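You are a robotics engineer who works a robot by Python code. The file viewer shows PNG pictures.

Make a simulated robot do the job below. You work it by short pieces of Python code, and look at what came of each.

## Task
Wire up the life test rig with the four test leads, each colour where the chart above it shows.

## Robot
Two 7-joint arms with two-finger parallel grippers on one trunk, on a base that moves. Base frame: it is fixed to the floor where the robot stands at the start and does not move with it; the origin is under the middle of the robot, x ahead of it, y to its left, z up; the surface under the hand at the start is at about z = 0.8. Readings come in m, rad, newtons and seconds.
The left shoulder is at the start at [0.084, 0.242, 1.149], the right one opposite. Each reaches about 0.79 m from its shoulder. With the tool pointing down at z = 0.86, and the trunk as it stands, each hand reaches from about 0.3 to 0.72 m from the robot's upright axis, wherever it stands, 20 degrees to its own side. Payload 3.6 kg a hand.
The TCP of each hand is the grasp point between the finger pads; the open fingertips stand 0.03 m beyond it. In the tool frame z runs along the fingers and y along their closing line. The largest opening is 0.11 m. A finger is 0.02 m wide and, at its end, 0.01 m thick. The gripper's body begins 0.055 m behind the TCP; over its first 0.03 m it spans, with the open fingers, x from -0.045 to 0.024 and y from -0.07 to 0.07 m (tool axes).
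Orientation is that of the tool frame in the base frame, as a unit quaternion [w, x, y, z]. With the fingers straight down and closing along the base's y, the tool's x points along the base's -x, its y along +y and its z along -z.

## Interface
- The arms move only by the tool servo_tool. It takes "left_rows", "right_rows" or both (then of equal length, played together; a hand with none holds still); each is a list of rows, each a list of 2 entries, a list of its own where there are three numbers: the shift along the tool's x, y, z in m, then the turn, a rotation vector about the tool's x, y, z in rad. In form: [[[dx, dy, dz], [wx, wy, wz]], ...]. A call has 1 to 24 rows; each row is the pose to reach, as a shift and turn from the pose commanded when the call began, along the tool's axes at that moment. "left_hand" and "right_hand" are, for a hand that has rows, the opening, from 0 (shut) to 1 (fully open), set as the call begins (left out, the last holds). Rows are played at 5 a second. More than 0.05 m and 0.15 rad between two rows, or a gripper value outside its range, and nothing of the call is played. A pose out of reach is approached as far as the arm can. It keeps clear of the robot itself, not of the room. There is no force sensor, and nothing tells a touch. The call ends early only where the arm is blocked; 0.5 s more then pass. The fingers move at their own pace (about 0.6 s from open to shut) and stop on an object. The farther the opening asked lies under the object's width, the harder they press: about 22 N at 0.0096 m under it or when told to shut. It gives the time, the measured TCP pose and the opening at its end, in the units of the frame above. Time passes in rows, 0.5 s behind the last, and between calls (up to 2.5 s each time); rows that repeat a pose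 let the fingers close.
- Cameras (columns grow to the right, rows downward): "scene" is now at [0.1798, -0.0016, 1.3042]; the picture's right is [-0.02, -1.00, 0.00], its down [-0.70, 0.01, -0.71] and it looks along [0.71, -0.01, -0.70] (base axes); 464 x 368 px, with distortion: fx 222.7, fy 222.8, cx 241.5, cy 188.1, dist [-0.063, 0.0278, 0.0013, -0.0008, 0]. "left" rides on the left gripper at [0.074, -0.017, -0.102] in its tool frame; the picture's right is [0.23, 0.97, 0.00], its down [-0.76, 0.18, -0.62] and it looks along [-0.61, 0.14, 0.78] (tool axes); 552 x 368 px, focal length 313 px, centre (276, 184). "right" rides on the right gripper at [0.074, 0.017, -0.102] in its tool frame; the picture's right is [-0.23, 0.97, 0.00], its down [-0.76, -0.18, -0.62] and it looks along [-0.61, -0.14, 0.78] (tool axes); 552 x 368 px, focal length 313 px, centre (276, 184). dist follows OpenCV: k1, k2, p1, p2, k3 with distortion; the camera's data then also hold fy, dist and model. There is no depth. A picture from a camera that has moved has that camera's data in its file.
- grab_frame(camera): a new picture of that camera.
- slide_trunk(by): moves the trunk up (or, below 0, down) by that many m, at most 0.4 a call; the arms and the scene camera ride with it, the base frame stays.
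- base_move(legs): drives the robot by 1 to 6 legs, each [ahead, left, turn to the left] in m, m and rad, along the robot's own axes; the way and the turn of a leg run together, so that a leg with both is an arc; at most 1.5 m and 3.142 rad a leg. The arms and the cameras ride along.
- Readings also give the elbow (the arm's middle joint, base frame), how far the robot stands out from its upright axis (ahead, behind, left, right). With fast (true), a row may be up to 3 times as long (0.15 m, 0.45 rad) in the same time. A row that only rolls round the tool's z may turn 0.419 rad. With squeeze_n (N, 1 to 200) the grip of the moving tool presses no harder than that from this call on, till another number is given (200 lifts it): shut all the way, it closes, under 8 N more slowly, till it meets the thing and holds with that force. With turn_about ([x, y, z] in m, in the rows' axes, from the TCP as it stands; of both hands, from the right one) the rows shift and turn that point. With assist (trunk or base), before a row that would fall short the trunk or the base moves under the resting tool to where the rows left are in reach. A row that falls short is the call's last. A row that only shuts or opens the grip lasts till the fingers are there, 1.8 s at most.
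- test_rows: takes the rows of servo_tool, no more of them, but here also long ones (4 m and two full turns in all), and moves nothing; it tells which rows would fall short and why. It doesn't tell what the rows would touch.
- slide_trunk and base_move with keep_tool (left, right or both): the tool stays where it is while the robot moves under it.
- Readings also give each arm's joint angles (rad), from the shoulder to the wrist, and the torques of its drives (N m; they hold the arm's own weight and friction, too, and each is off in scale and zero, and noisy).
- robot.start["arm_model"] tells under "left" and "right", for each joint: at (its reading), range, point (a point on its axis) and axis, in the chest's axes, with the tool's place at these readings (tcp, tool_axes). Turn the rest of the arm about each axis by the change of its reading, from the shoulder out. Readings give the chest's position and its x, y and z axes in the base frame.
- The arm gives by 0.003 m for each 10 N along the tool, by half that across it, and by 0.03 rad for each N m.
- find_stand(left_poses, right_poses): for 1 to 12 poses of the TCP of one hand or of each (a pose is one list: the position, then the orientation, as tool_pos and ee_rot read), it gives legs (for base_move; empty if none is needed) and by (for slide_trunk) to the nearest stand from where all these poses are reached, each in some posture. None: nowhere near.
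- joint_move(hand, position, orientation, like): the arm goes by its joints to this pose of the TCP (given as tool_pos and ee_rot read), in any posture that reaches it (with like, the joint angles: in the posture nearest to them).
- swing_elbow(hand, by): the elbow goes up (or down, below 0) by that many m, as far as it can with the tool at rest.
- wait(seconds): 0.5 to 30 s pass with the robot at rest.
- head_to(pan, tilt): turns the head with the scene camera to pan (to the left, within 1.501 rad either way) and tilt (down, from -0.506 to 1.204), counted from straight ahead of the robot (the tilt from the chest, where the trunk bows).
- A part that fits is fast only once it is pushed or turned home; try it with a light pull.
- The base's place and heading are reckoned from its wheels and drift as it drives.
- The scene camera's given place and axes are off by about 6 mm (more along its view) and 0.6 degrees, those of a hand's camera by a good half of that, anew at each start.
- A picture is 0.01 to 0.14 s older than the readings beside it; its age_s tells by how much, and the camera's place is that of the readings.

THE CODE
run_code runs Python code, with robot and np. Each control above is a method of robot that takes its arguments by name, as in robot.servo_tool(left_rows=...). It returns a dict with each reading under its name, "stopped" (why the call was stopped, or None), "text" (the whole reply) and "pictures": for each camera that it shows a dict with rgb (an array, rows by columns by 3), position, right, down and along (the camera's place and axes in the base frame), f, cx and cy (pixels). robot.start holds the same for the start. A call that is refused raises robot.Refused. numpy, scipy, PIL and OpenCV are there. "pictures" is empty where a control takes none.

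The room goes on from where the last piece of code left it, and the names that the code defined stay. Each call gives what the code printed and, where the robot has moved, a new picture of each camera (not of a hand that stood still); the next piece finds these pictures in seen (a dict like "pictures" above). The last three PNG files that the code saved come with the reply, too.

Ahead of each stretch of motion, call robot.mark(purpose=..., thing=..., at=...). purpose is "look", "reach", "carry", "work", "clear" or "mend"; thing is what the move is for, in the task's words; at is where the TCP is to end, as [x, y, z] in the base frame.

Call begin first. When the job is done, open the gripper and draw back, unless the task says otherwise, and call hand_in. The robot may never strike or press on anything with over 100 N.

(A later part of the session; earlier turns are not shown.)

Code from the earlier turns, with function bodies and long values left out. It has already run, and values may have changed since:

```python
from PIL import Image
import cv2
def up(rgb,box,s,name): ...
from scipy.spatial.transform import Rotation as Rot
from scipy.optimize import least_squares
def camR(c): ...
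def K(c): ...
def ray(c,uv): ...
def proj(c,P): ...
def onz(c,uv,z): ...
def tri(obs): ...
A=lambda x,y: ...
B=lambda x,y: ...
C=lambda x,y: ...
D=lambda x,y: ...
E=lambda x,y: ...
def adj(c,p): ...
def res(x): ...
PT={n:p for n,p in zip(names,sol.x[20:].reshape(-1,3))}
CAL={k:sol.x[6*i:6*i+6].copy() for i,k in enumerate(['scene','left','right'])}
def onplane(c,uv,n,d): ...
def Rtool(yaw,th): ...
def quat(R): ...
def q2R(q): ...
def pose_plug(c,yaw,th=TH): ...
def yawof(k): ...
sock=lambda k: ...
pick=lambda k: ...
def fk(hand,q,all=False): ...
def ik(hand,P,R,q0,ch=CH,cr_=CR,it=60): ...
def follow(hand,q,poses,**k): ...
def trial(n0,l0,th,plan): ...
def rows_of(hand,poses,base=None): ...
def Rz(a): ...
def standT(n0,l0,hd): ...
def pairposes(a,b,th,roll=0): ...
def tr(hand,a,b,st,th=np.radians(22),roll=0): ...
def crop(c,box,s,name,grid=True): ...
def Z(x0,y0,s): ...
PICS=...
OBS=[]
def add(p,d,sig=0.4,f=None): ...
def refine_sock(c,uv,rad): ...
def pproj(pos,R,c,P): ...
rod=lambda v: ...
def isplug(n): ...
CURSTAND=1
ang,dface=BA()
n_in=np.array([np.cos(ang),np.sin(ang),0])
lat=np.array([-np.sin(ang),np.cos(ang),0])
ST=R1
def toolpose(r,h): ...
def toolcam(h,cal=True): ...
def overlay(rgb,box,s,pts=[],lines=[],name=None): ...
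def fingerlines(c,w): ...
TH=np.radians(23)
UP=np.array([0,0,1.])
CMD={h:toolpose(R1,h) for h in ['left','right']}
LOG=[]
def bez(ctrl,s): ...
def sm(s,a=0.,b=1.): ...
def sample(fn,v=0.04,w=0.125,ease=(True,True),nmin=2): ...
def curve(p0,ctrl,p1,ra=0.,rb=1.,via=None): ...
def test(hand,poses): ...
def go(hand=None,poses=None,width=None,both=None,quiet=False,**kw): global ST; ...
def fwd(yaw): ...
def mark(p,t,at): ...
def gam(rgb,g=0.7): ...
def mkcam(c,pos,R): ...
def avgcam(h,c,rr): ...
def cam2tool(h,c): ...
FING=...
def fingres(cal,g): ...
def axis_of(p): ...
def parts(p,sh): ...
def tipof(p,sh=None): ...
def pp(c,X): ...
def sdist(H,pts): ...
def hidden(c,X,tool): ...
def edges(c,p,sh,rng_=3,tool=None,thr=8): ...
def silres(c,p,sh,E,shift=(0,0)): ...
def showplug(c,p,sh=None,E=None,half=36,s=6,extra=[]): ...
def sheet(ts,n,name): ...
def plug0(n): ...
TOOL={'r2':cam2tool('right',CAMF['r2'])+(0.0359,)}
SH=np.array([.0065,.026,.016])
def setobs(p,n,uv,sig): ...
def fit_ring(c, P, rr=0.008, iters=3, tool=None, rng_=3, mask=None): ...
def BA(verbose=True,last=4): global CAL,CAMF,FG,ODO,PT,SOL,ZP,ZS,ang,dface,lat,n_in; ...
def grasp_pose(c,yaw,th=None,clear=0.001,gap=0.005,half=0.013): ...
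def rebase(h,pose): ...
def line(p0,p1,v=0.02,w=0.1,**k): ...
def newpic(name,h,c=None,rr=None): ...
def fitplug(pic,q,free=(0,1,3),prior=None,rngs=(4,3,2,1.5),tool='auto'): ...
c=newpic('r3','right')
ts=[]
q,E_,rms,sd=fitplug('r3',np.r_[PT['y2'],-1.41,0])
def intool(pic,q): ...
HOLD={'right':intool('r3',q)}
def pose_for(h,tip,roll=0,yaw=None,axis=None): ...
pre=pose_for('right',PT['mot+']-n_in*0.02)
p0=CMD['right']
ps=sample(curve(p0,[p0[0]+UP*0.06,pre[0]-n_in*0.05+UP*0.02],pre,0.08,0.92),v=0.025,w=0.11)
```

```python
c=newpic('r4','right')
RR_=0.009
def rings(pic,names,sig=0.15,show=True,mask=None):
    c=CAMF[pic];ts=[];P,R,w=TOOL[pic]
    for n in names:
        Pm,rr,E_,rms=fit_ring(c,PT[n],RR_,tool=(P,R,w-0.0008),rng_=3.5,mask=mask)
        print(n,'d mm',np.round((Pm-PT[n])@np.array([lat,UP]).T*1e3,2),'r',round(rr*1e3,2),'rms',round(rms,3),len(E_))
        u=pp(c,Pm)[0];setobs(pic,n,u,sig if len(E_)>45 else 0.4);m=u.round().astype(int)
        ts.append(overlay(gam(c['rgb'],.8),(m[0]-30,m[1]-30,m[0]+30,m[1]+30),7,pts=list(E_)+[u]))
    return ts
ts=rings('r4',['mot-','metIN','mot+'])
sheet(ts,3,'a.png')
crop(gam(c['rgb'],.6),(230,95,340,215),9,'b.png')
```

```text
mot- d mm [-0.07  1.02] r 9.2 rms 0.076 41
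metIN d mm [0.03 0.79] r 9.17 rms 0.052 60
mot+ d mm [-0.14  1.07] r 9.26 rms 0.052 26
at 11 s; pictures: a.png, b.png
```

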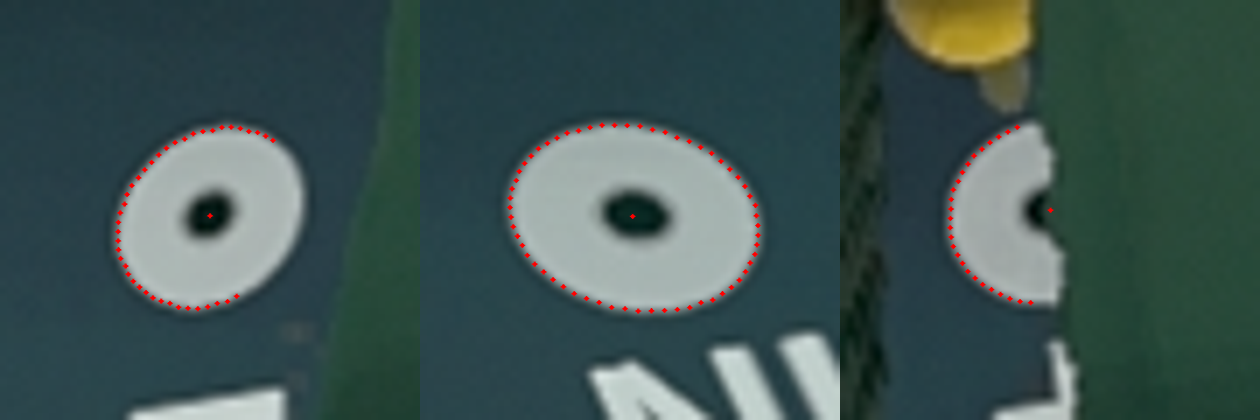

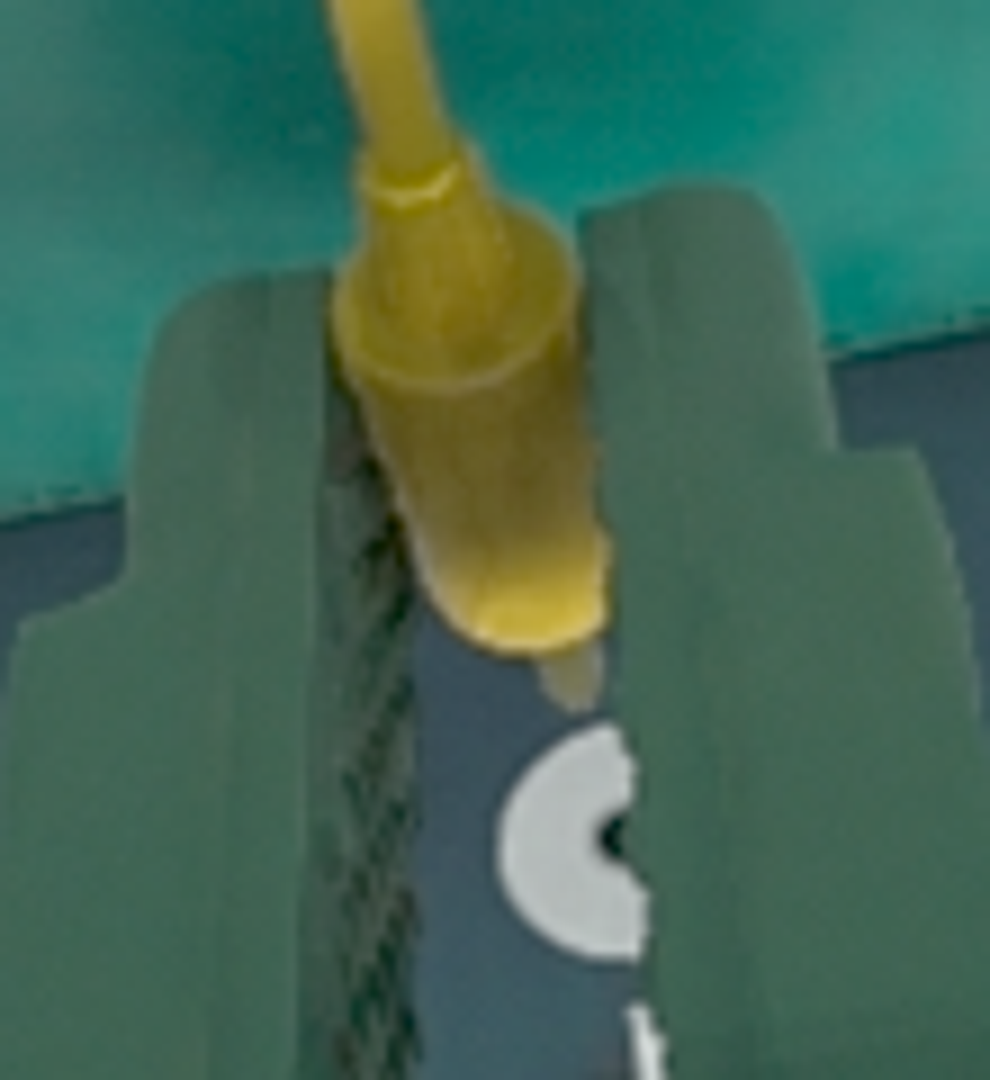

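```python
RR_=0.0092
for o in OBS:
    if o[0]=='r4': o[3]={'mot+':.3}.get(o[1],.15)
BA(last=3)
def B3(v): return np.round(np.array([v@n_in,v@lat,v[2]])*1e3,2)
def upd(pic):
    h=PICS[pic]['cam'];TOOL[pic]=cam2tool(h,CAMF[pic])+(TOOL[pic][2],)
def held(pic,h,hold=None):
    P,R,_=TOOL[pic];c_,a_,t_=hold or HOLD[h];a=R@a_
    return np.r_[P+R@c_,np.arctan2(a[1],a[0]),np.arcsin(a[2])]
upd('r3');upd('r4')
q,E_,rms,sd=fitplug('r3',np.r_[PT['y2'],-1.41,0]);HOLD['right']=intool('r3',q);print(HOLD)
q=held('r4','right');print('tip-socket',B3(tipof(q)-PT['mot+']),'yaw,pitch',q[3]-ang,q[4])
print('tool-cmd',B3(TOOL['r4'][0]-CMD['right'][0]))
Image.fromarray(showplug(CAMF['r4'],q,half=45,s=10,extra=[pp(CAMF['r4'],[tipof(q),tipof(q)+axis_of(q)*((PT['mot+']-tipof(q))@n_in)])])).save('a.png')
```

```text
cost 65.4 n 213
cal [[-0.001  -0.004   0.0059  0.0014  0.0101  0.0048]
 [ 0.0003  0.0023  0.0014  0.     -0.0009  0.0012]
 [-0.0041 -0.0004 -0.0044 -0.0003  0.0029 -0.0001]] 
sd [[0.0015 0.0016 0.0008 0.0025 0.0023 0.0017]
 [0.0003 0.0004 0.0005 0.0021 0.0018 0.0015]
 [0.0003 0.0004 0.0005 0.0016 0.0016 0.0012]]
zp,zs,ang,n,fing [ 0.8051  0.8388 -0.2662  0.7842  0.0097  0.0301  0.0008] [0.0007 0.0007 0.0018 0.0007 0.0001 0.0004 0.0001] odo [-0.0012 -0.0011 -0.0003]
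r0 0.86 [-0.0001  0.0002 -0.0003 -0.0003  0.0001  0.0009] [('u2', -3.1)]
r2 0.37 [ 0.0006  0.0001 -0.0002  0.     -0.0005 -0.0005] []
r3 0.31 [-0.0007 -0.0003  0.0002  0.0001  0.0004  0.0003] []
r4 0.16 [-0.      0.0001 -0.0005  0.0005  0.0001 -0.0002] []
{'right': (array([-0.0025, -0.    ,  0.0296]), array([-0.9192, -0.006 ,  0.3939]), array([-0.0292, -0.0002,  0.041 ]))}
tip-socket [-18.9   -0.61  -0.85] yaw,pitch 0.0013835476605676411 -0.0027417989295909877
tool-cmd [ 1.2  -0.64 -0.26]
at 11 s; pictures: a.png
```

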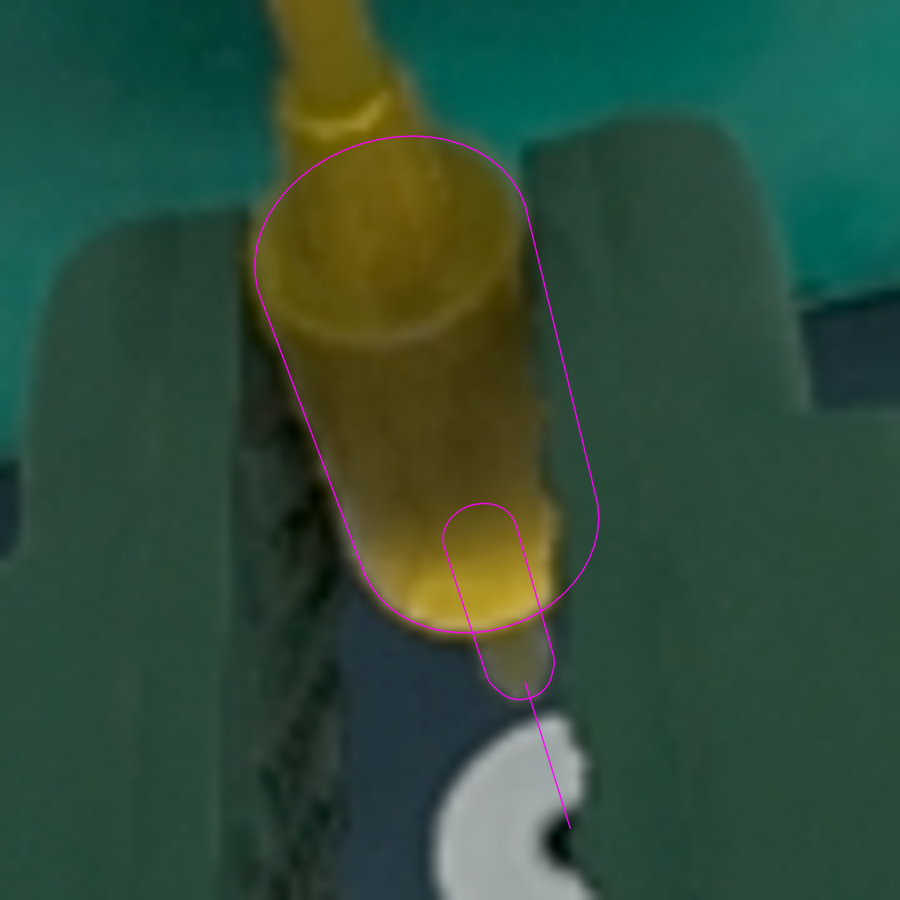

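```python
rebase('right',TOOL['r4'][:2])
mark('work','yellow test lead',pose_for('right',PT['mot+']+n_in*0.016)[0])
tg=pose_for('right',PT['mot+']-n_in*0.002)
r=go('right',line(CMD['right'],tg,v=0.008))
c=newpic('r5','right',robot.grab_frame(camera='right')['pictures']['right'])
crop(gam(c['rgb'],.6),(250,120,330,200),12,'b.png')
```

```text
rebase [ 1.  -0.9 -0.3] [-0.0003  0.0029  0.0015]
right t 13.1 rows 5 pos [ 0.7132 -0.1912  0.8659] err mm [-0.9 -0.4  0.9] rot [-0.0003 -0.0034  0.0002] w 0.0117 q [1.754, 0.604, -1.918, 1.541, -2.271, 1.183, -2.36] tq [25.22, 0.55, 5.06, -0.55, -0.22, -0.05, -0.03]
at 13 s; pictures: scene, right, b.png
```

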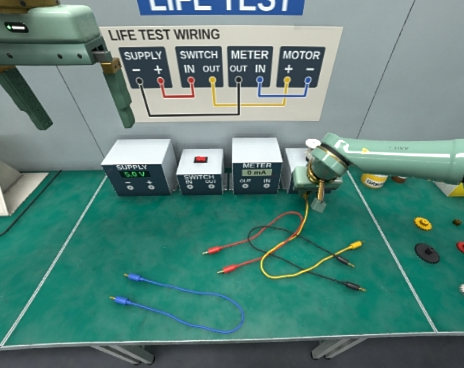

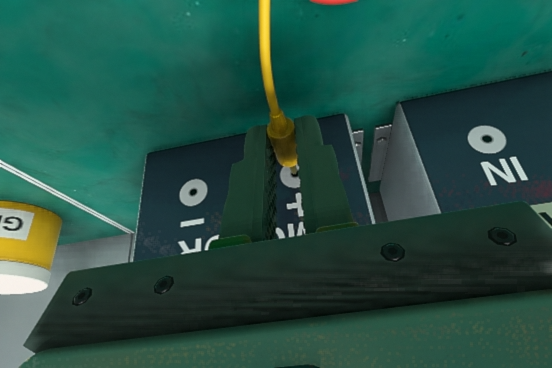

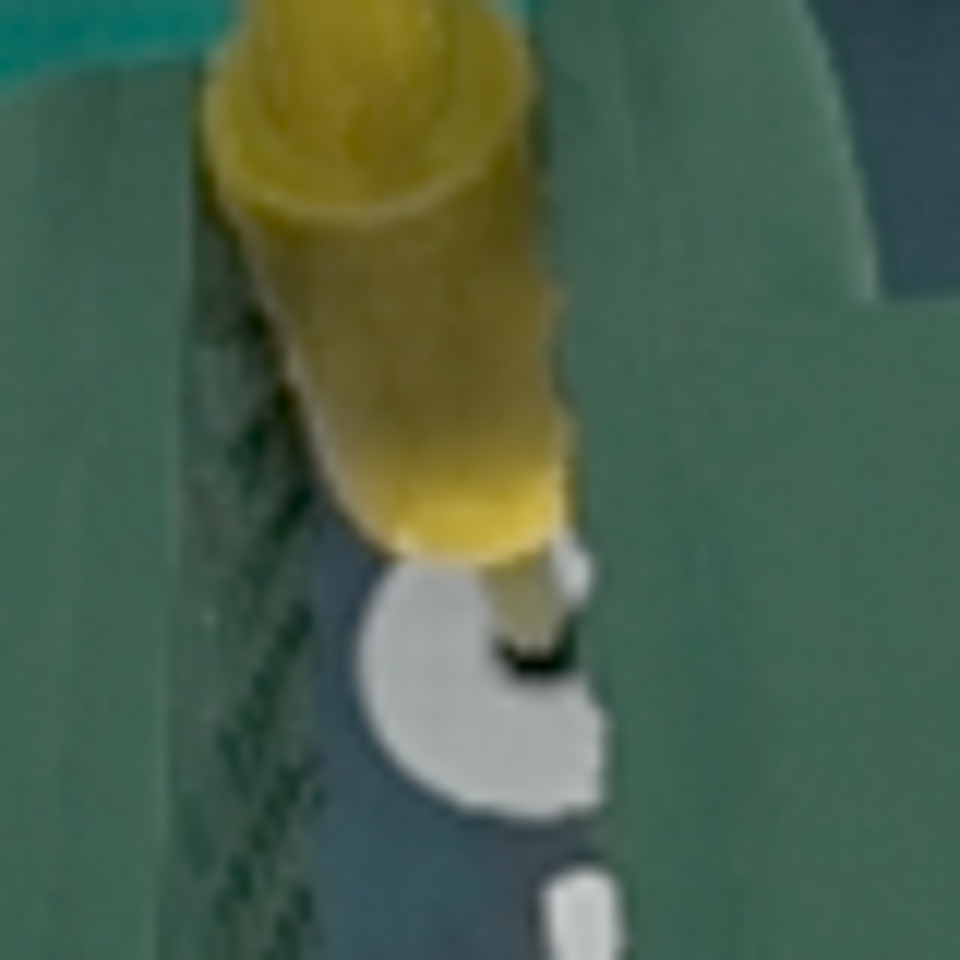

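```python
def locate(pic):
    h=PICS[pic]['cam'];c0=adj(PICS[pic]['c'],CAL[h]);P0_,R0_=cam2tool(h,c0);t=toolcam(h);ob=[o for o in OBS if o[0]==pic and o[1] in PT]
    X=np.array([PT[o[1]] for o in ob]);U=np.array([o[2] for o in ob]);sg=np.array([[o[3]] for o in ob])
    def cam(x): R=rod(x[3:])@R0_;return P0_+x[:3]+R@t['position'],R@camR(t)
    s=least_squares(lambda x:np.r_[((pproj(*cam(x),c0,X)-U)/sg).ravel(),x[:3]/.0007,x[3:]/.002],np.zeros(6),x_scale=.001)
    CAMF[pic]=mkcam(c0,*cam(s.x));upd(pic);print('locate',B3(s.x[:3]),s.x[3:],'rms',np.sqrt(np.mean(s.fun[:-6]**2)).round(2))
ts=rings('r5',['mot-','metIN']);locate('r5')
q=held('r5','right');print('tip-socket',B3(tipof(q)-PT['mot+']),'yaw,pitch',q[3]-ang,q[4]);print('tool-cmd',B3(TOOL['r5'][0]-CMD['right'][0]))
```

```text
mot- d mm [ 0.57 -0.53] r 9.19 rms 0.072 60
metIN d mm [ 0.66 -0.05] r 9.14 rms 0.059 60
locate [ 0.1  -0.62  0.27] [-0.0021  0.0004  0.0007] rms 0.21
tip-socket [-3.36 -0.2   0.8 ] yaw,pitch 0.0009322146749655147 0.0032281423388127147
tool-cmd [-1.44 -0.2   0.66]
at 13 s; pictures: none, as the robot has not moved
```

```python
rebase('right',TOOL['r5'][:2])
tg=pose_for('right',PT['mot+']+n_in*0.006)
r=go('right',line(CMD['right'],tg,v=0.005))
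c=newpic('r6','right',robot.grab_frame(camera='right')['pictures']['right'])
ts=rings('r6',['mot-','metIN']);locate('r6')
q=held('r6','right');print('tip-socket',B3(tipof(q)-PT['mot+']),'yaw,pitch',q[3]-ang,q[4]);print('tool-cmd',B3(TOOL['r6'][0]-CMD['right'][0]))
Image.fromarray(showplug(CAMF['r6'],q,half=45,s=10)).save('a.png')
```

```text
rebase [-1.4  0.2  0.7] [-0.002  -0.0028  0.0009]
right t 14.5 rows 5 pos [ 0.721  -0.1923  0.8657] err mm [-0.8  0.6  0.7] rot [-0.0005  0.0069 -0.0021] w 0.0117 q [1.747, 0.581, -1.911, 1.484, -2.238, 1.178, -2.402] tq [26.98, -0.08, 6.26, -0.58, -0.56, -0.31, -0.03]
mot- d mm [1.1  0.58] r 9.19 rms 0.072 60
metIN d mm [0.88 1.02] r 9.14 rms 0.067 60
locate [-0.18 -0.98 -0.63] [-0.002   0.0008  0.0004] rms 0.17
tip-socket [ 4.97 -0.06 -0.53] yaw,pitch -0.0003350210400102638 -0.0057590080132008045
tool-cmd [-0.88  0.02 -0.29]
at 15 s; pictures: scene, right, a.png
```

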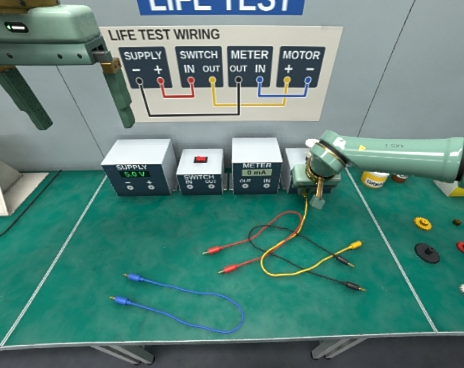

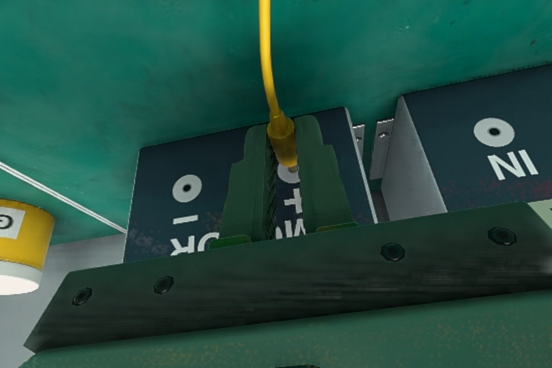

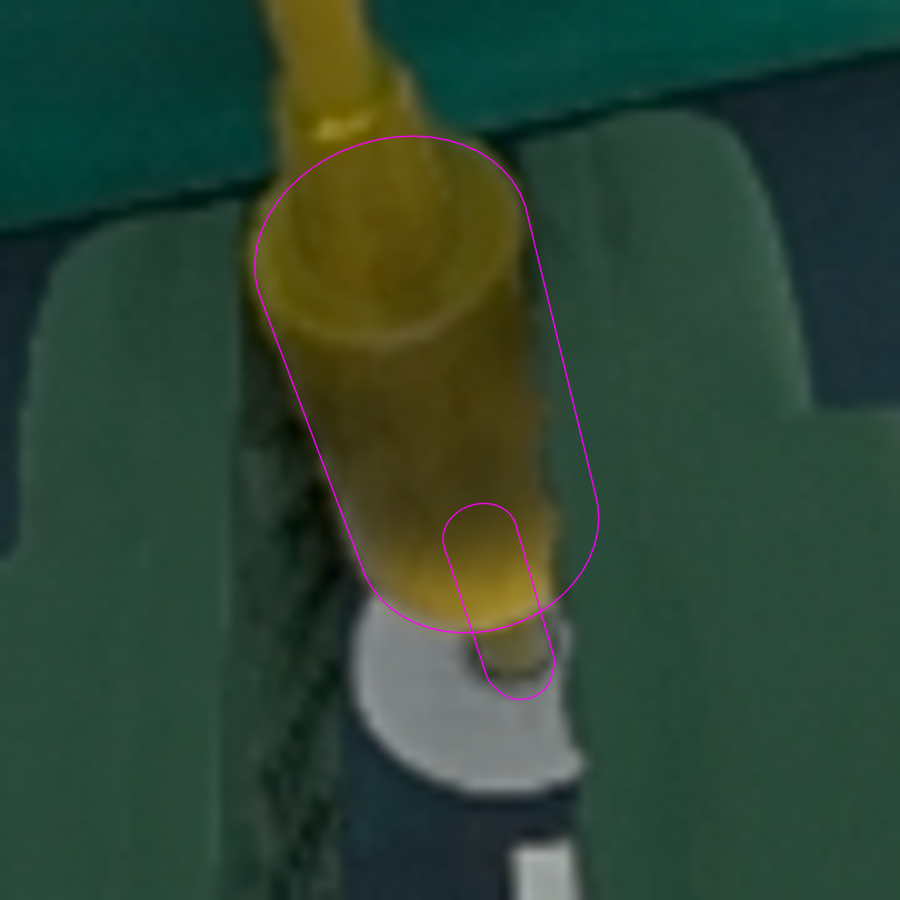

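```python
def jac(h,r,point):
    ch=np.array(r['chest position']);cr_=np.array(r['chest axes']).T
    p,R,pts,axs=fk(h,r[h+'_joint angles'],True);pts=ch+pts@cr_.T;axs=axs@cr_.T
    return np.cross(axs,point-pts)
TW=np.array([.6,.6,.4,.35,.1,.1,.06])
def force(h,r,r0):
    P,R=toolpose(r,h);J=jac(h,r,P+R@np.array([-.01,0,.033]));dt=np.array(r[h+'_joint torques'])-np.array(r0[h+'_joint torques'])
    F=np.linalg.lstsq(J/TW[:,None],dt/TW,rcond=None)[0];return np.round([F@n_in,F@lat,F[2]],1)
RFREE=LOG[-2][2];print('force before',force('right',ST,RFREE))
p0=CMD['right'];tg=(p0[0]+n_in*0.013,p0[1])
r=go('right',line(p0,tg,v=0.005));print('force',force('right',ST,RFREE))
def check(name,h,sock,vis,show='a.png'):
    c=newpic(name,h,robot.grab_frame(camera=h)['pictures'][h])
    rings(name,vis);locate(name)
    q=held(name,h);print('tip-socket',B3(tipof(q)-PT[sock]),'yaw,pitch',round(q[3]-ang,4),round(q[4],4),'tool-cmd',B3(TOOL[name][0]-CMD[h][0]))
    if show: Image.fromarray(showplug(CAMF[name],q,half=45,s=9)).save(show)
    return q
check('r7','right','mot+',['mot-','metIN'])
```

```text
force before [0.6 0.3 3. ]
right t 16.0 rows 6 pos [ 0.7321 -0.1957  0.8651] err mm [-2.3  0.7  0.1] rot [ 0.0022  0.0125 -0.0019] w 0.0117 q [1.74, 0.555, -1.902, 1.419, -2.203, 1.173, -2.447] tq [30.77, 0.49, 6.6, -2.06, -1.35, -0.97, 0.0]
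force [ 4.9 -0.6  5.1]
mot- d mm [0.45 0.98] r 9.11 rms 0.062 60
metIN d mm [-0.78  1.13] r 9.07 rms 0.049 60
locate [-0.97  0.08 -0.37] [-0.0004  0.0004  0.0005] rms 0.09
tip-socket [15.19 -0.1  -0.63] yaw,pitch -0.001 -0.0125 tool-cmd [-3.48 -0.02 -0.1 ]
at 16 s; pictures: scene, right, a.png
```

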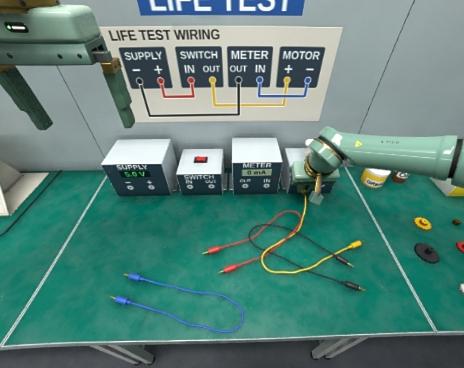

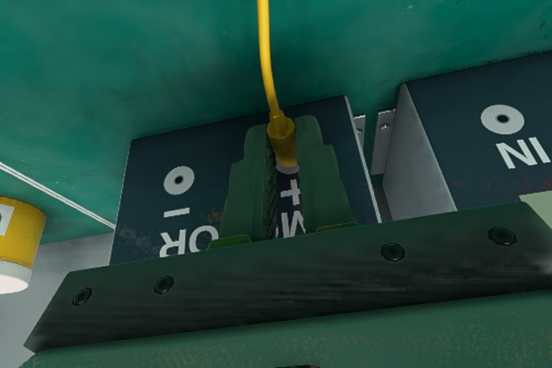

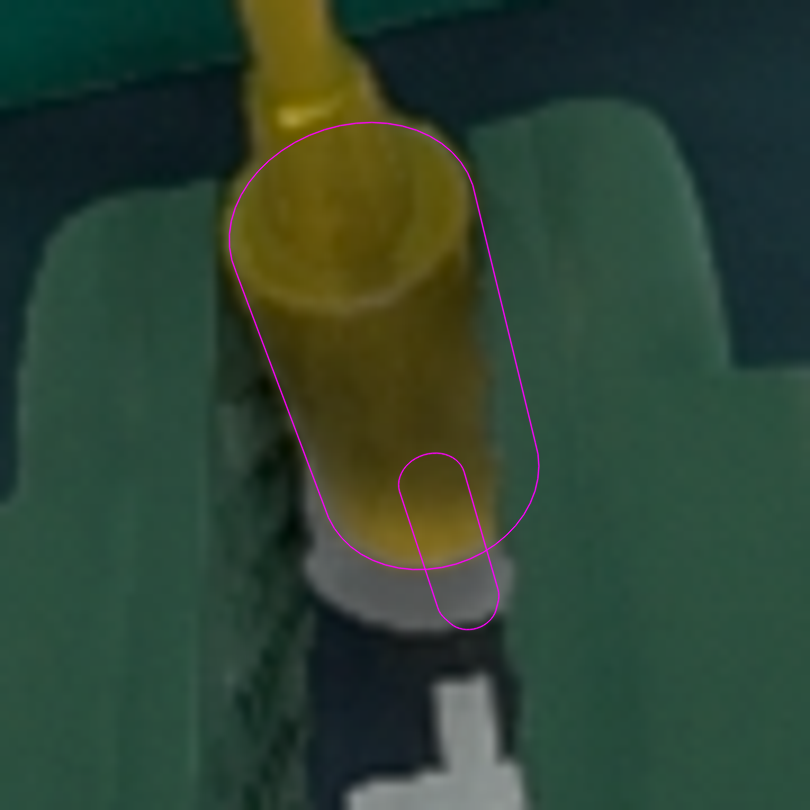

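```python
p0=CMD['right'];tg=(p0[0]+n_in*0.0035,p0[1])
r=go('right',line(p0,tg,v=0.005,ease=(False,False)));print('force',force('right',ST,RFREE))
check('r8','right','mot+',['mot-','metIN'])
```

```text
right t 16.7 rows 2 pos [ 0.7331 -0.1947  0.8666] err mm [-4.7  2.6  1.6] rot [ 0.0044  0.0146 -0.0013] w 0.0117 q [1.738, 0.546, -1.901, 1.4, -2.19, 1.173, -2.461] tq [32.27, 0.11, 6.83, -3.06, -1.89, -1.31, -0.07]
force [ 8.  -1.   5.5]
mot- d mm [0.58 0.51] r 9.21 rms 0.058 60
metIN d mm [1.3  0.91] r 9.18 rms 0.05 60
locate [ 0.58 -0.89 -1.05] [-0.0018  0.0006  0.0003] rms 0.17
tip-socket [17.51 -0.1  -0.68] yaw,pitch -0.0015 -0.0147 tool-cmd [-4.6   0.01 -0.05]
at 17 s; pictures: scene, a.png
```

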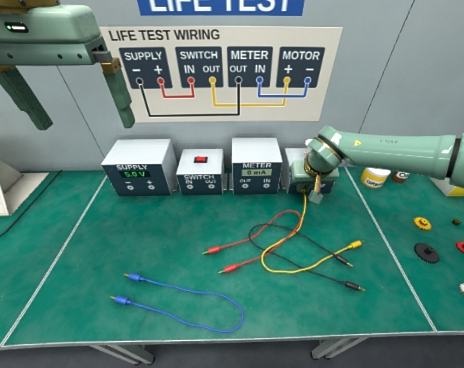

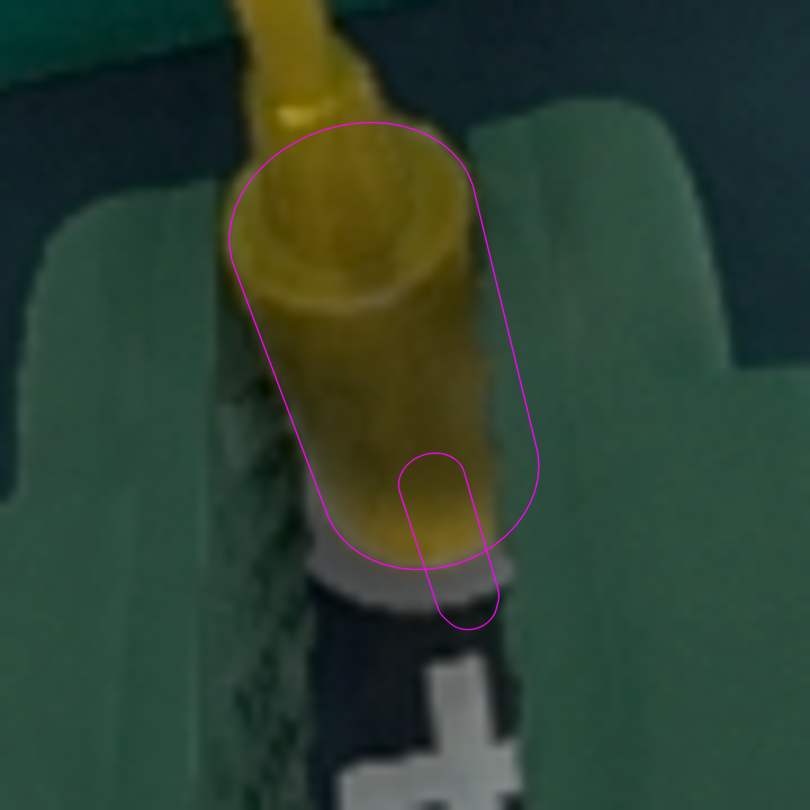

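```python
p0=CMD['right'];tg=(p0[0]+n_in*0.0025,p0[1])
r=go('right',[tg]);print('force',force('right',ST,RFREE))
check('r9','right','mot+',['mot-','metIN'])
```

```text
right t 17.4 rows 1 pos [ 0.7333 -0.1947  0.8667] err mm [-6.9  3.2  1.7] rot [ 0.0049  0.0185 -0.0014] w 0.0117 q [1.738, 0.543, -1.901, 1.391, -2.182, 1.175, -2.47] tq [34.62, 0.29, 7.28, -4.19, -2.5, -1.86, -0.09]
force [11.6 -1.4  6.7]
mot- d mm [1.45 0.19] r 9.2 rms 0.063 60
metIN d mm [1.98 0.53] r 9.17 rms 0.062 60
locate [ 0.42 -1.63 -0.61] [-0.0018  0.0005 -0.0001] rms 0.15
tip-socket [17.55 -0.13 -0.78] yaw,pitch -0.0017 -0.0199 tool-cmd [-6.92 -0.02  0.07]
at 17 s; pictures: scene, a.png
```

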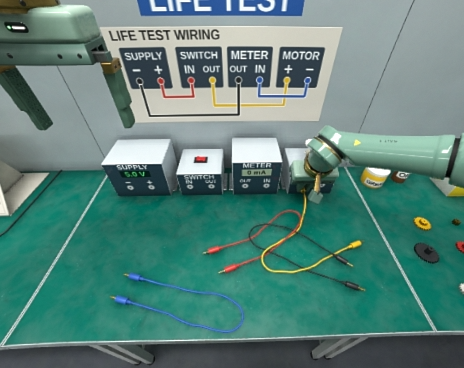

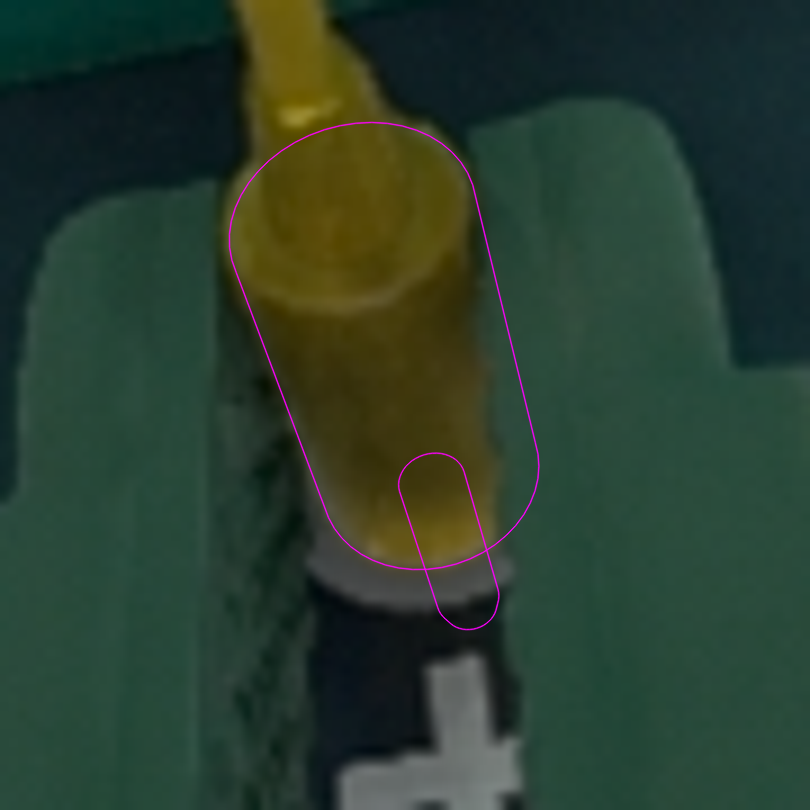

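```python
p0=CMD['right'];tg=(p0[0]-n_in*0.009,p0[1])
r=go('right',line(p0,tg,v=0.005,ease=(False,False)));print('force',force('right',ST,RFREE))
check('r10','right','mot+',['mot-','metIN'])
```

```text
right t 18.0 rows 2 pos [ 0.7329 -0.1945  0.8662] err mm [1.4 1.1 1.2] rot [-0.0026  0.0029 -0.0046] w 0.0117 q [1.742, 0.555, -1.904, 1.424, -2.215, 1.171, -2.433] tq [26.55, -0.88, 5.86, 0.03, -0.15, -0.48, -0.15]
force [0.3 2.3 1.4]
mot- d mm [0.82 0.65] r 9.18 rms 0.057 60
metIN d mm [1.11 0.87] r 9.14 rms 0.059 60
locate [ 0.23 -0.91 -0.88] [-0.0012  0.0005 -0.0001] rms 0.11
tip-socket [17.53 -0.1  -0.55] yaw,pitch -0.0034 -0.0027 tool-cmd [ 1.6   0.14 -0.44]
at 18 s; pictures: scene, a.png
```

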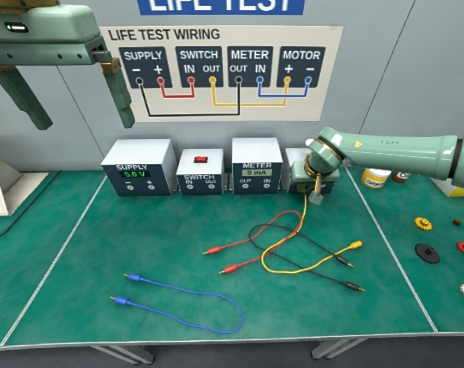

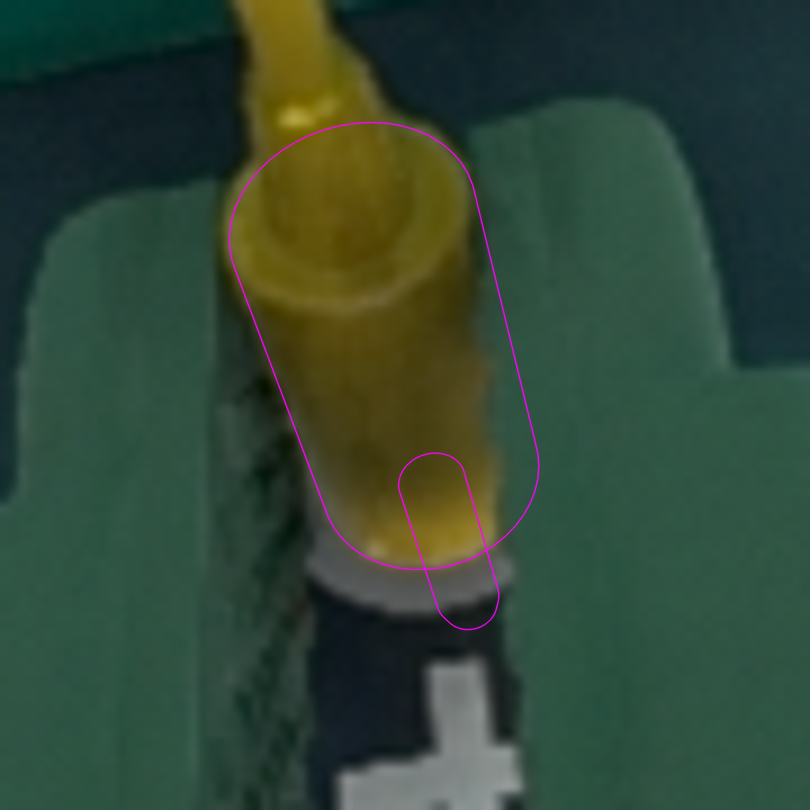

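```python
p0=CMD['right'];tg=(p0[0]-n_in*0.002,p0[1])
r=go('right',[tg]);print('force',force('right',ST,RFREE))
check('r11','right','mot+',['mot-','metIN'])
Image.fromarray(np.hstack([showplug(CAMF[p],held(p,'right'),half=30,s=7) for p in ['r9','r10','r11']])).save('a.png')
```

```text
right t 18.5 rows 1 pos [ 0.7328 -0.1959  0.8644] err mm [ 3.2 -0.9 -0.6] rot [-0.0027 -0.0031  0.0018] w 0.0117 q [1.742, 0.562, -1.906, 1.433, -2.222, 1.164, -2.426] tq [23.89, -0.48, 5.33, 0.53, 0.53, 0.12, -0.04]
force [-3.3  1.9 -0.1]
mot- d mm [ 0.65 -0.32] r 9.15 rms 0.056 60
metIN d mm [ 1.11 -0.29] r 9.19 rms 0.055 60
locate [ 0.36 -0.81  0.07] [-0.0004  0.     -0.0004] rms 0.05
tip-socket [17.63 -0.19 -0.57] yaw,pitch 0.0007 0.0035 tool-cmd [ 3.54 -0.18 -0.71]
at 18 s; pictures: scene, a.png
```

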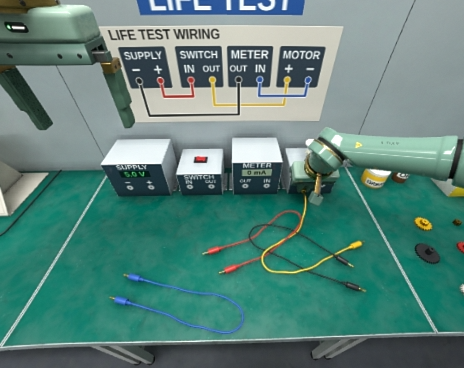

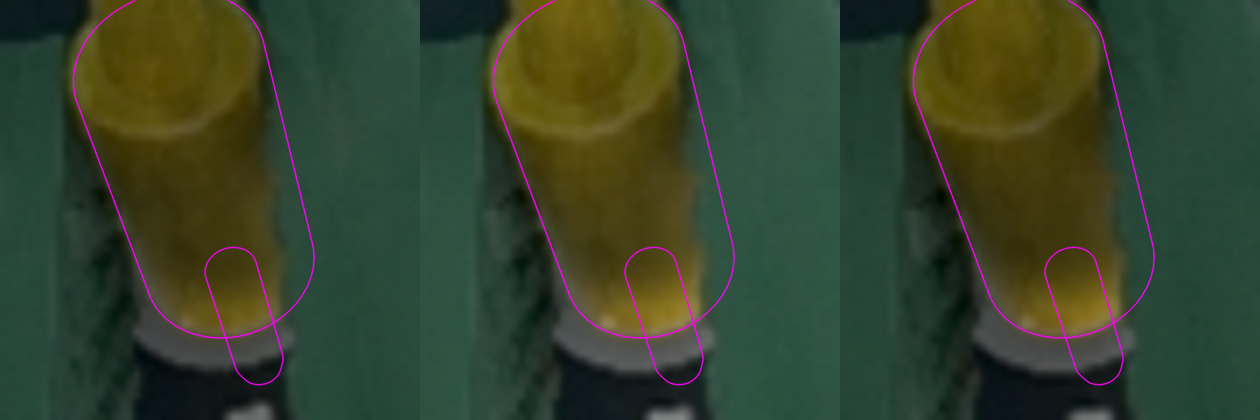

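```python
c=newpic('s2','scene')
print(CAMF['s1']['position'],c['position'],CAMF['s1']['along'],c['along'])
crop(c,(190,170,380,305),7,'a.png')
def scene_cam(pic):
    # re-anchor a scene picture on the first one at this stand (the trunk sways a little)
    c=CAMF[pic];ref=CAMF['s1'];g0=cv2.cvtColor(ref['rgb'],cv2.COLOR_RGB2GRAY);g1=cv2.cvtColor(c['rgb'],cv2.COLOR_RGB2GRAY)
    p=cv2.goodFeaturesToTrack(g0,300,0.02,6);q,st,er=cv2.calcOpticalFlowPyrLK(g0,g1,p,None,winSize=(11,11),maxLevel=1)
    p=p[:,0];q=q[:,0];ok=(st[:,0]==1)&(np.linalg.norm(q-p,axis=1)<2.5)&(p[:,1]>60);p,q=p[ok],q[ok]
    X=np.array([(lambda o,v:o+v*0.7)(*ray(ref,u)) for u in p]);R=camR(ref)
    s=least_squares(lambda x:(pproj(ref['position'],rod(x)@R,ref,X)-q).ravel(),np.zeros(3),x_scale=1e-3,loss='cauchy',f_scale=.15)
    CAMF[pic]=mkcam(c,ref['position'],rod(s.x)@R);print('scene sway',s.x,len(p));return CAMF[pic]
c=scene_cam('s2');ts=[]
for n in ['k2','k1','y1']:
    q=plug0(n)
    ts.append(showplug(c,q,half=20,s=10))
sheet(ts,3,'b.png')
```

```text
[0.347  0.1099 1.3029] [0.3484 0.109  1.3012] [ 0.6796 -0.2065 -0.7039] [ 0.679  -0.2057 -0.7048]
scene sway [ 0.0001  0.0019 -0.001 ] 145
at 18 s; pictures: a.png, b.png
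```

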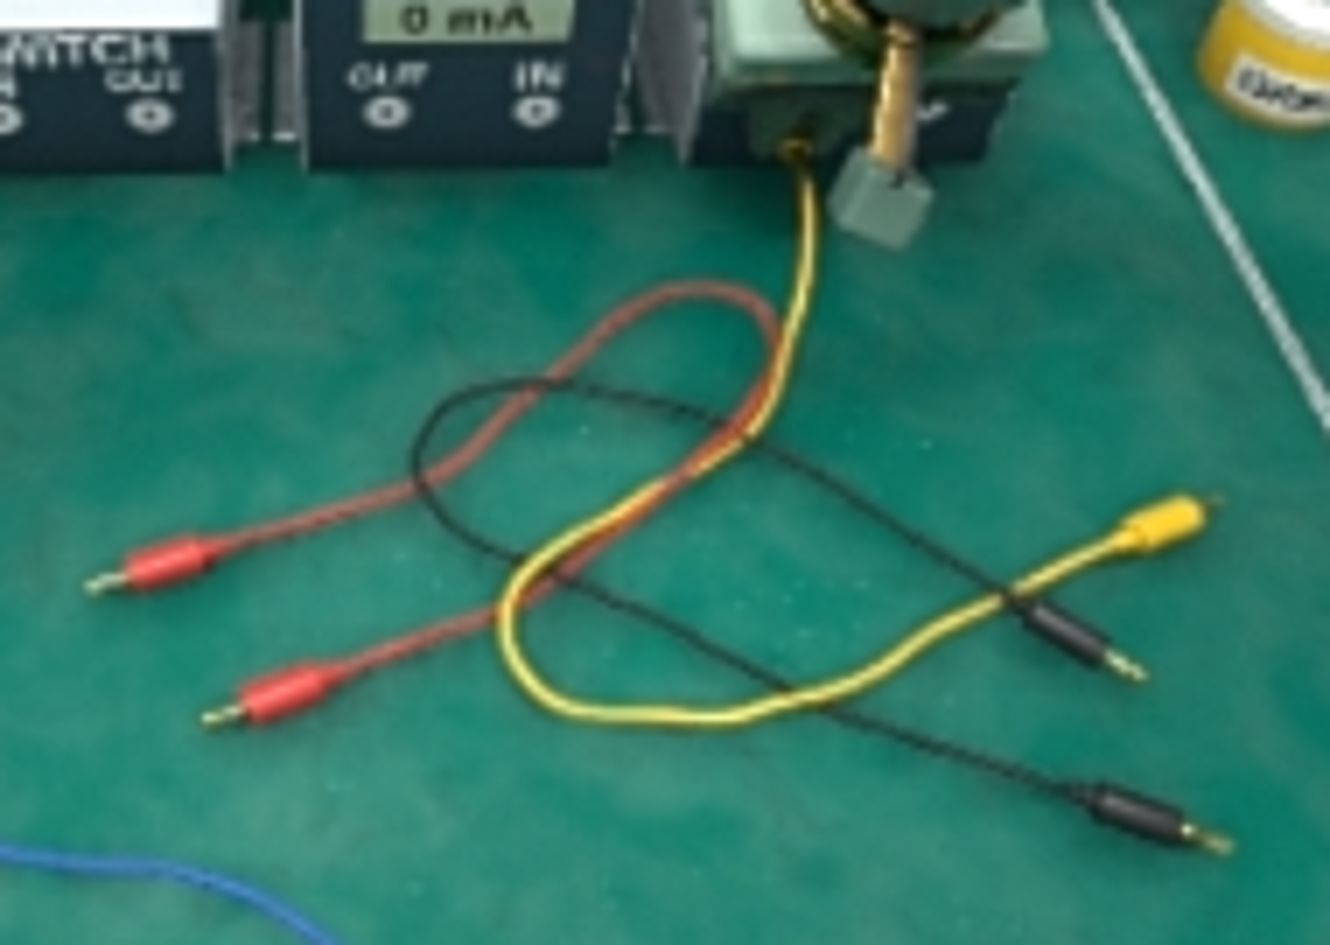

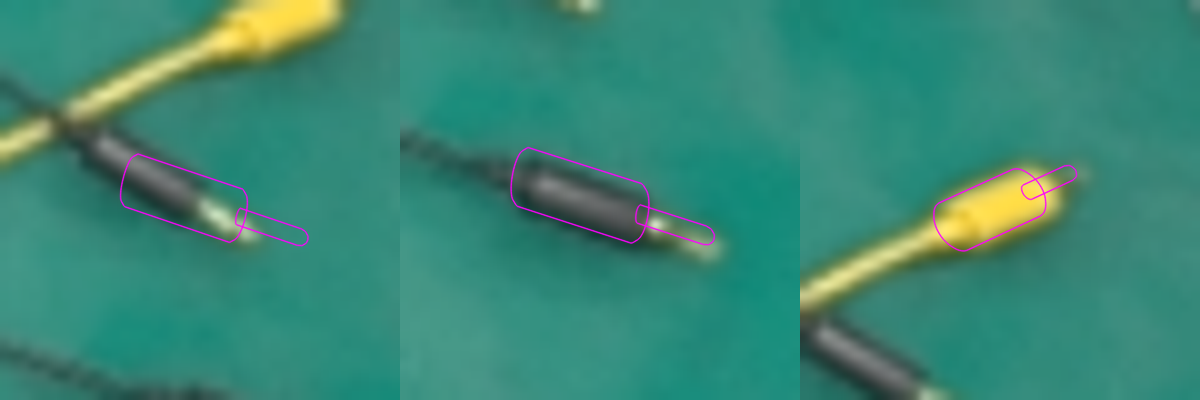

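```python
def plug_from(c,cen,tip,z=None):
    a=onz(c,cen,z or ZP);b=onz(c,tip,z or ZP);d=b-a;print('len',round(np.linalg.norm(d),4),'yaw rel',round(np.degrees(np.arctan2(d[1],d[0])-ang),1),B3(a));return np.r_[a,np.arctan2(d[1],d[0]),0]
Zs=Z(190,170,7)
qk2=plug_from(c,Zs(1066,632),Zs(1148,678))
def pre_of(G,d=0.05): return (G[0]-G[1][:,2]*d,G[1])
def yaw_of(R): return np.arctan2(R[1,2]-R[1,0],R[0,2]-R[0,0])
def curveY(p0,ctrl,p1,ra=0.,rb=1.,dyaw=None):
    # turn about the upright, and blend the lean apart from it
    y0,y1=yaw_of(p0[1]),yaw_of(p1[1])
    if dyaw is None: dyaw=(y1-y0+np.pi)%(2*np.pi)-np.pi
    A0,A1=Rz(-y0)@p0[1],Rz(-y1)@p1[1];rv=Rot.from_matrix(A1@A0.T).as_rotvec()
    def fn(s):
        u=sm(s,ra,rb);return bez([p0[0]]+list(ctrl)+[p1[0]],s),Rz(y0+dyaw*u)@rod(rv*u)@A0
    return fn
def leave(h,p1,out=0.09,inn=0.05,ra=0.15,rb=0.97,mid=[],**k):
    p0=CMD[h]
    return sample(curveY(p0,[p0[0]-p0[1][:,2]*out-n_in*0.01]+mid+[p1[0]-p1[1][:,2]*inn],p1,ra,rb,**k),v=0.04,w=0.135)
G=grasp_pose(qk2[:3],qk2[3]);ps=leave('right',pre_of(G));print(len(ps),test('right',ps))
print([tuple(B3(p[0]).round()) for p in ps[:8]])
mark('clear','yellow test lead',CMD['right'][0]-CMD['right'][1][:,2]*0.04)
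go('right',[CMD['right']],0.03)
mark('reach','black test lead',G[0])
r=go('right',ps)
```

```text
len 0.0289 yaw rel -128.0 [554.28 -55.6  805.1 ]
21 every row is in reach
[(np.float64(750.0), np.float64(4.0), np.float64(873.0)), (np.float64(731.0), np.float64(3.0), np.float64(894.0)), (np.float64(715.0), np.float64(1.0), np.float64(905.0)), (np.float64(703.0), np.float64(-0.0), np.float64(911.0)), (np.float64(692.0), np.float64(-2.0), np.float64(915.0)), (np.float64(681.0), np.float64(-3.0), np.float64(917.0)), (np.float64(672.0), np.float64(-4.0), np.float64(919.0)), (np.float64(662.0), np.float64(-6.0), np.float64(919.0))]
right t 19.1 rows 1 pos [ 0.7292 -0.1947  0.8665] err mm [-0.4  0.3  1.5] rot [-0.0027 -0.0031  0.0018] w 0.0296 q [1.744, 0.565, -1.906, 1.443, -2.225, 1.168, -2.421] tq [25.82, 0.42, 5.38, -0.67, 0.0, -0.09, -0.09]
right t 23.7 rows 21 pos [ 0.5456 -0.1781  0.8773] err mm [-0.6  1.9  0.2] rot [ 0.0073  0.002  -0.0009] w 0.0296 q [1.662, 0.651, -1.752, 1.735, -2.351, 2.162, -0.555] tq [22.43, 0.6, 4.98, 0.49, 0.15, 0.18, -0.03]
at 24 s; pictures: scene, right
```

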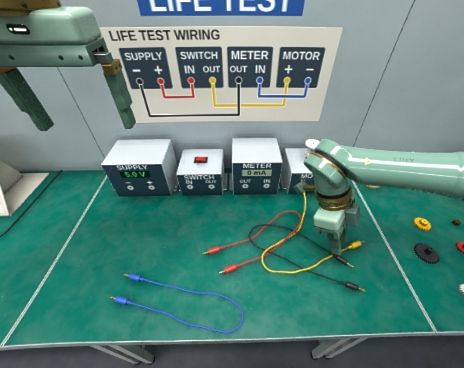

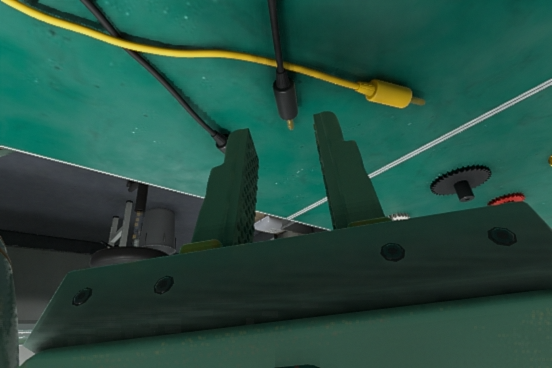

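```python
c=newpic('r12','right');ts=[]
q0=qk2.copy();q0[:3]=onz(c,(286.5,97),ZP)
q,E_,rms,sd=fitplug('r12',q0);print(q,rms,B3(q[:3]-qk2[:3]));ts.append(showplug(c,q,E=E_,half=40,s=7));qk2=q
q,E_,rms,sd=fitplug('r12',q,free=(0,1,3,4));print(q,rms,sd);ts.append(showplug(c,q,E=E_,half=40,s=7))
q=plug0('y1');q,E_,rms,sd=fitplug('r12',q);print('y1',q,rms,B3(q[:3]-PT['y1']));ts.append(showplug(c,q,E=E_,half=40,s=7));qy1=q
sheet(ts,3,'a.png')
crop(seen['scene'],(260,160,370,260),8,'b.png')
```

```text
[ 0.5215 -0.1982  0.8051 -2.5569  0.    ] 0.5376124567566609 [0.99 1.59 0.  ]
[ 0.5214 -0.1983  0.8051 -2.5562 -0.0059] 0.5195662775909442 [0.0002 0.0001 0.002  0.0082]
y1 [ 0.5475 -0.2578  0.8051 -1.4949  0.    ] 0.1975947702794028 [ 1.01 -1.41  0.  ]
at 24 s; pictures: a.png, b.png
```

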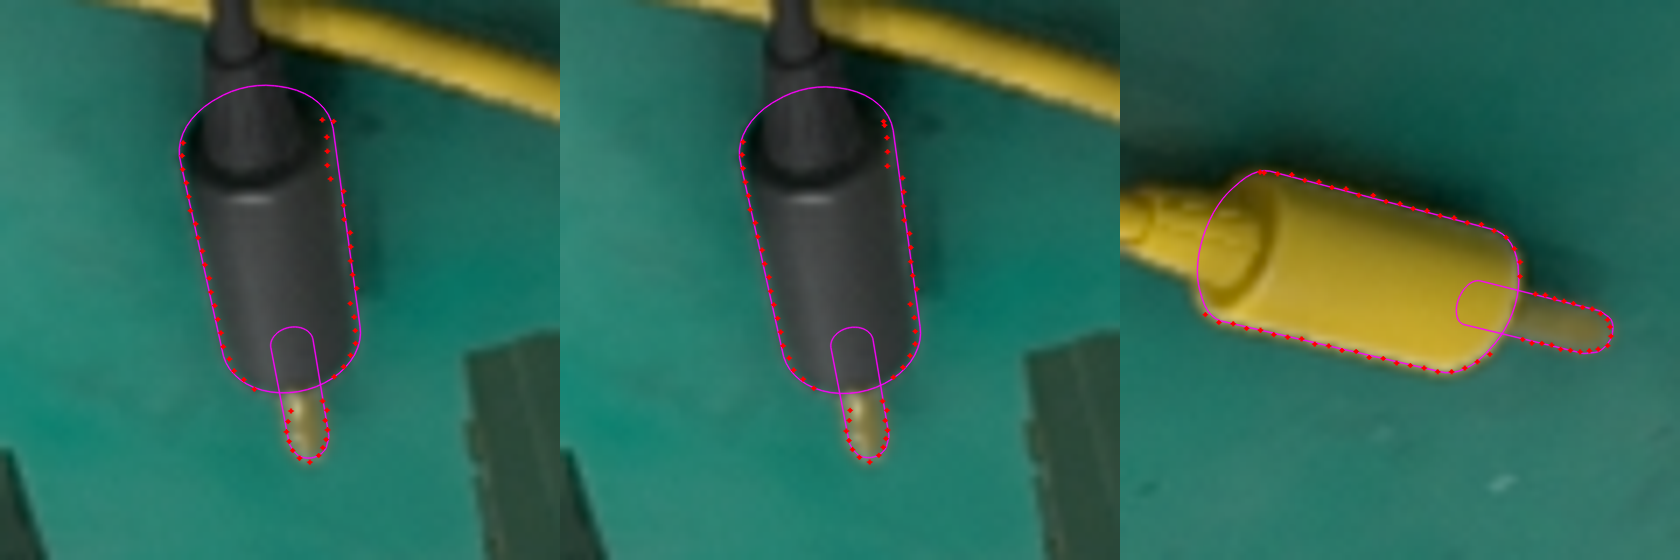

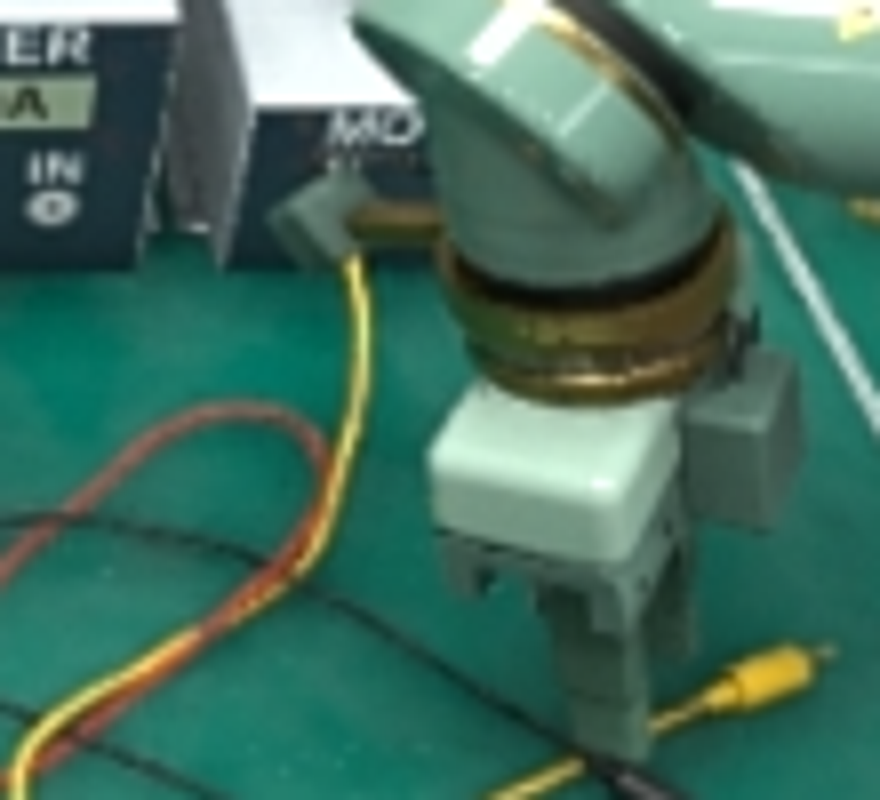

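```python
rebase('right',TOOL['r12'][:2])
G=grasp_pose(qk2[:3],-2.54);print(G[0])
go('right',line(CMD['right'],G,v=0.022))
r=go('right',[G],0.0)
c=newpic('r13','right',robot.grab_frame(camera='right')['pictures']['right'])
q,E_,rms,sd=fitplug('r13',qy1);print('y1',q,rms,B3(q[:3]-qy1[:3]))
P,R,w=TOOL['r13'];TOOL['r13']=(P,R,w-0.0008)
q=held('r13','right');print(q)
Image.fromarray(np.hstack([showplug(c,q,half=40,s=8),overlay(gam(c['rgb'],.55),(245,105,325,185),8)])).save('a.png')
```

```text
rebase [-0.1  1.8  0.6] [ 0.0069  0.0027 -0.0007]
[ 0.5322 -0.1909  0.8311]
right t 25.0 rows 5 pos [ 0.5343 -0.1907  0.834 ] err mm [2.1 0.2 2.9] rot [-0.0025 -0.0037  0.0021] w 0.0297 q [1.56, 0.681, -1.763, 1.724, -2.389, 2.072, -0.487] tq [16.84, 1.86, 3.69, 0.09, -0.07, 0.03, -0.05]
right t 25.8 rows 1 pos [ 0.5338 -0.1924  0.8354] err mm [ 1.6 -1.5  4.3] rot [-0.0061 -0.0069  0.0011] w 0.0119 q [1.562, 0.686, -1.763, 1.73, -2.395, 2.07, -0.483] tq [16.46, 1.01, 3.36, 0.67, 0.45, 0.15, -0.09]
y1 [ 0.5476 -0.258   0.8051 -1.5852  0.    ] 0.5526512109594844 [ 0.14 -0.15  0.  ]
[ 0.5228 -0.2002  0.808  -2.5446 -0.0055]
at 26 s; pictures: scene, right, a.png
```

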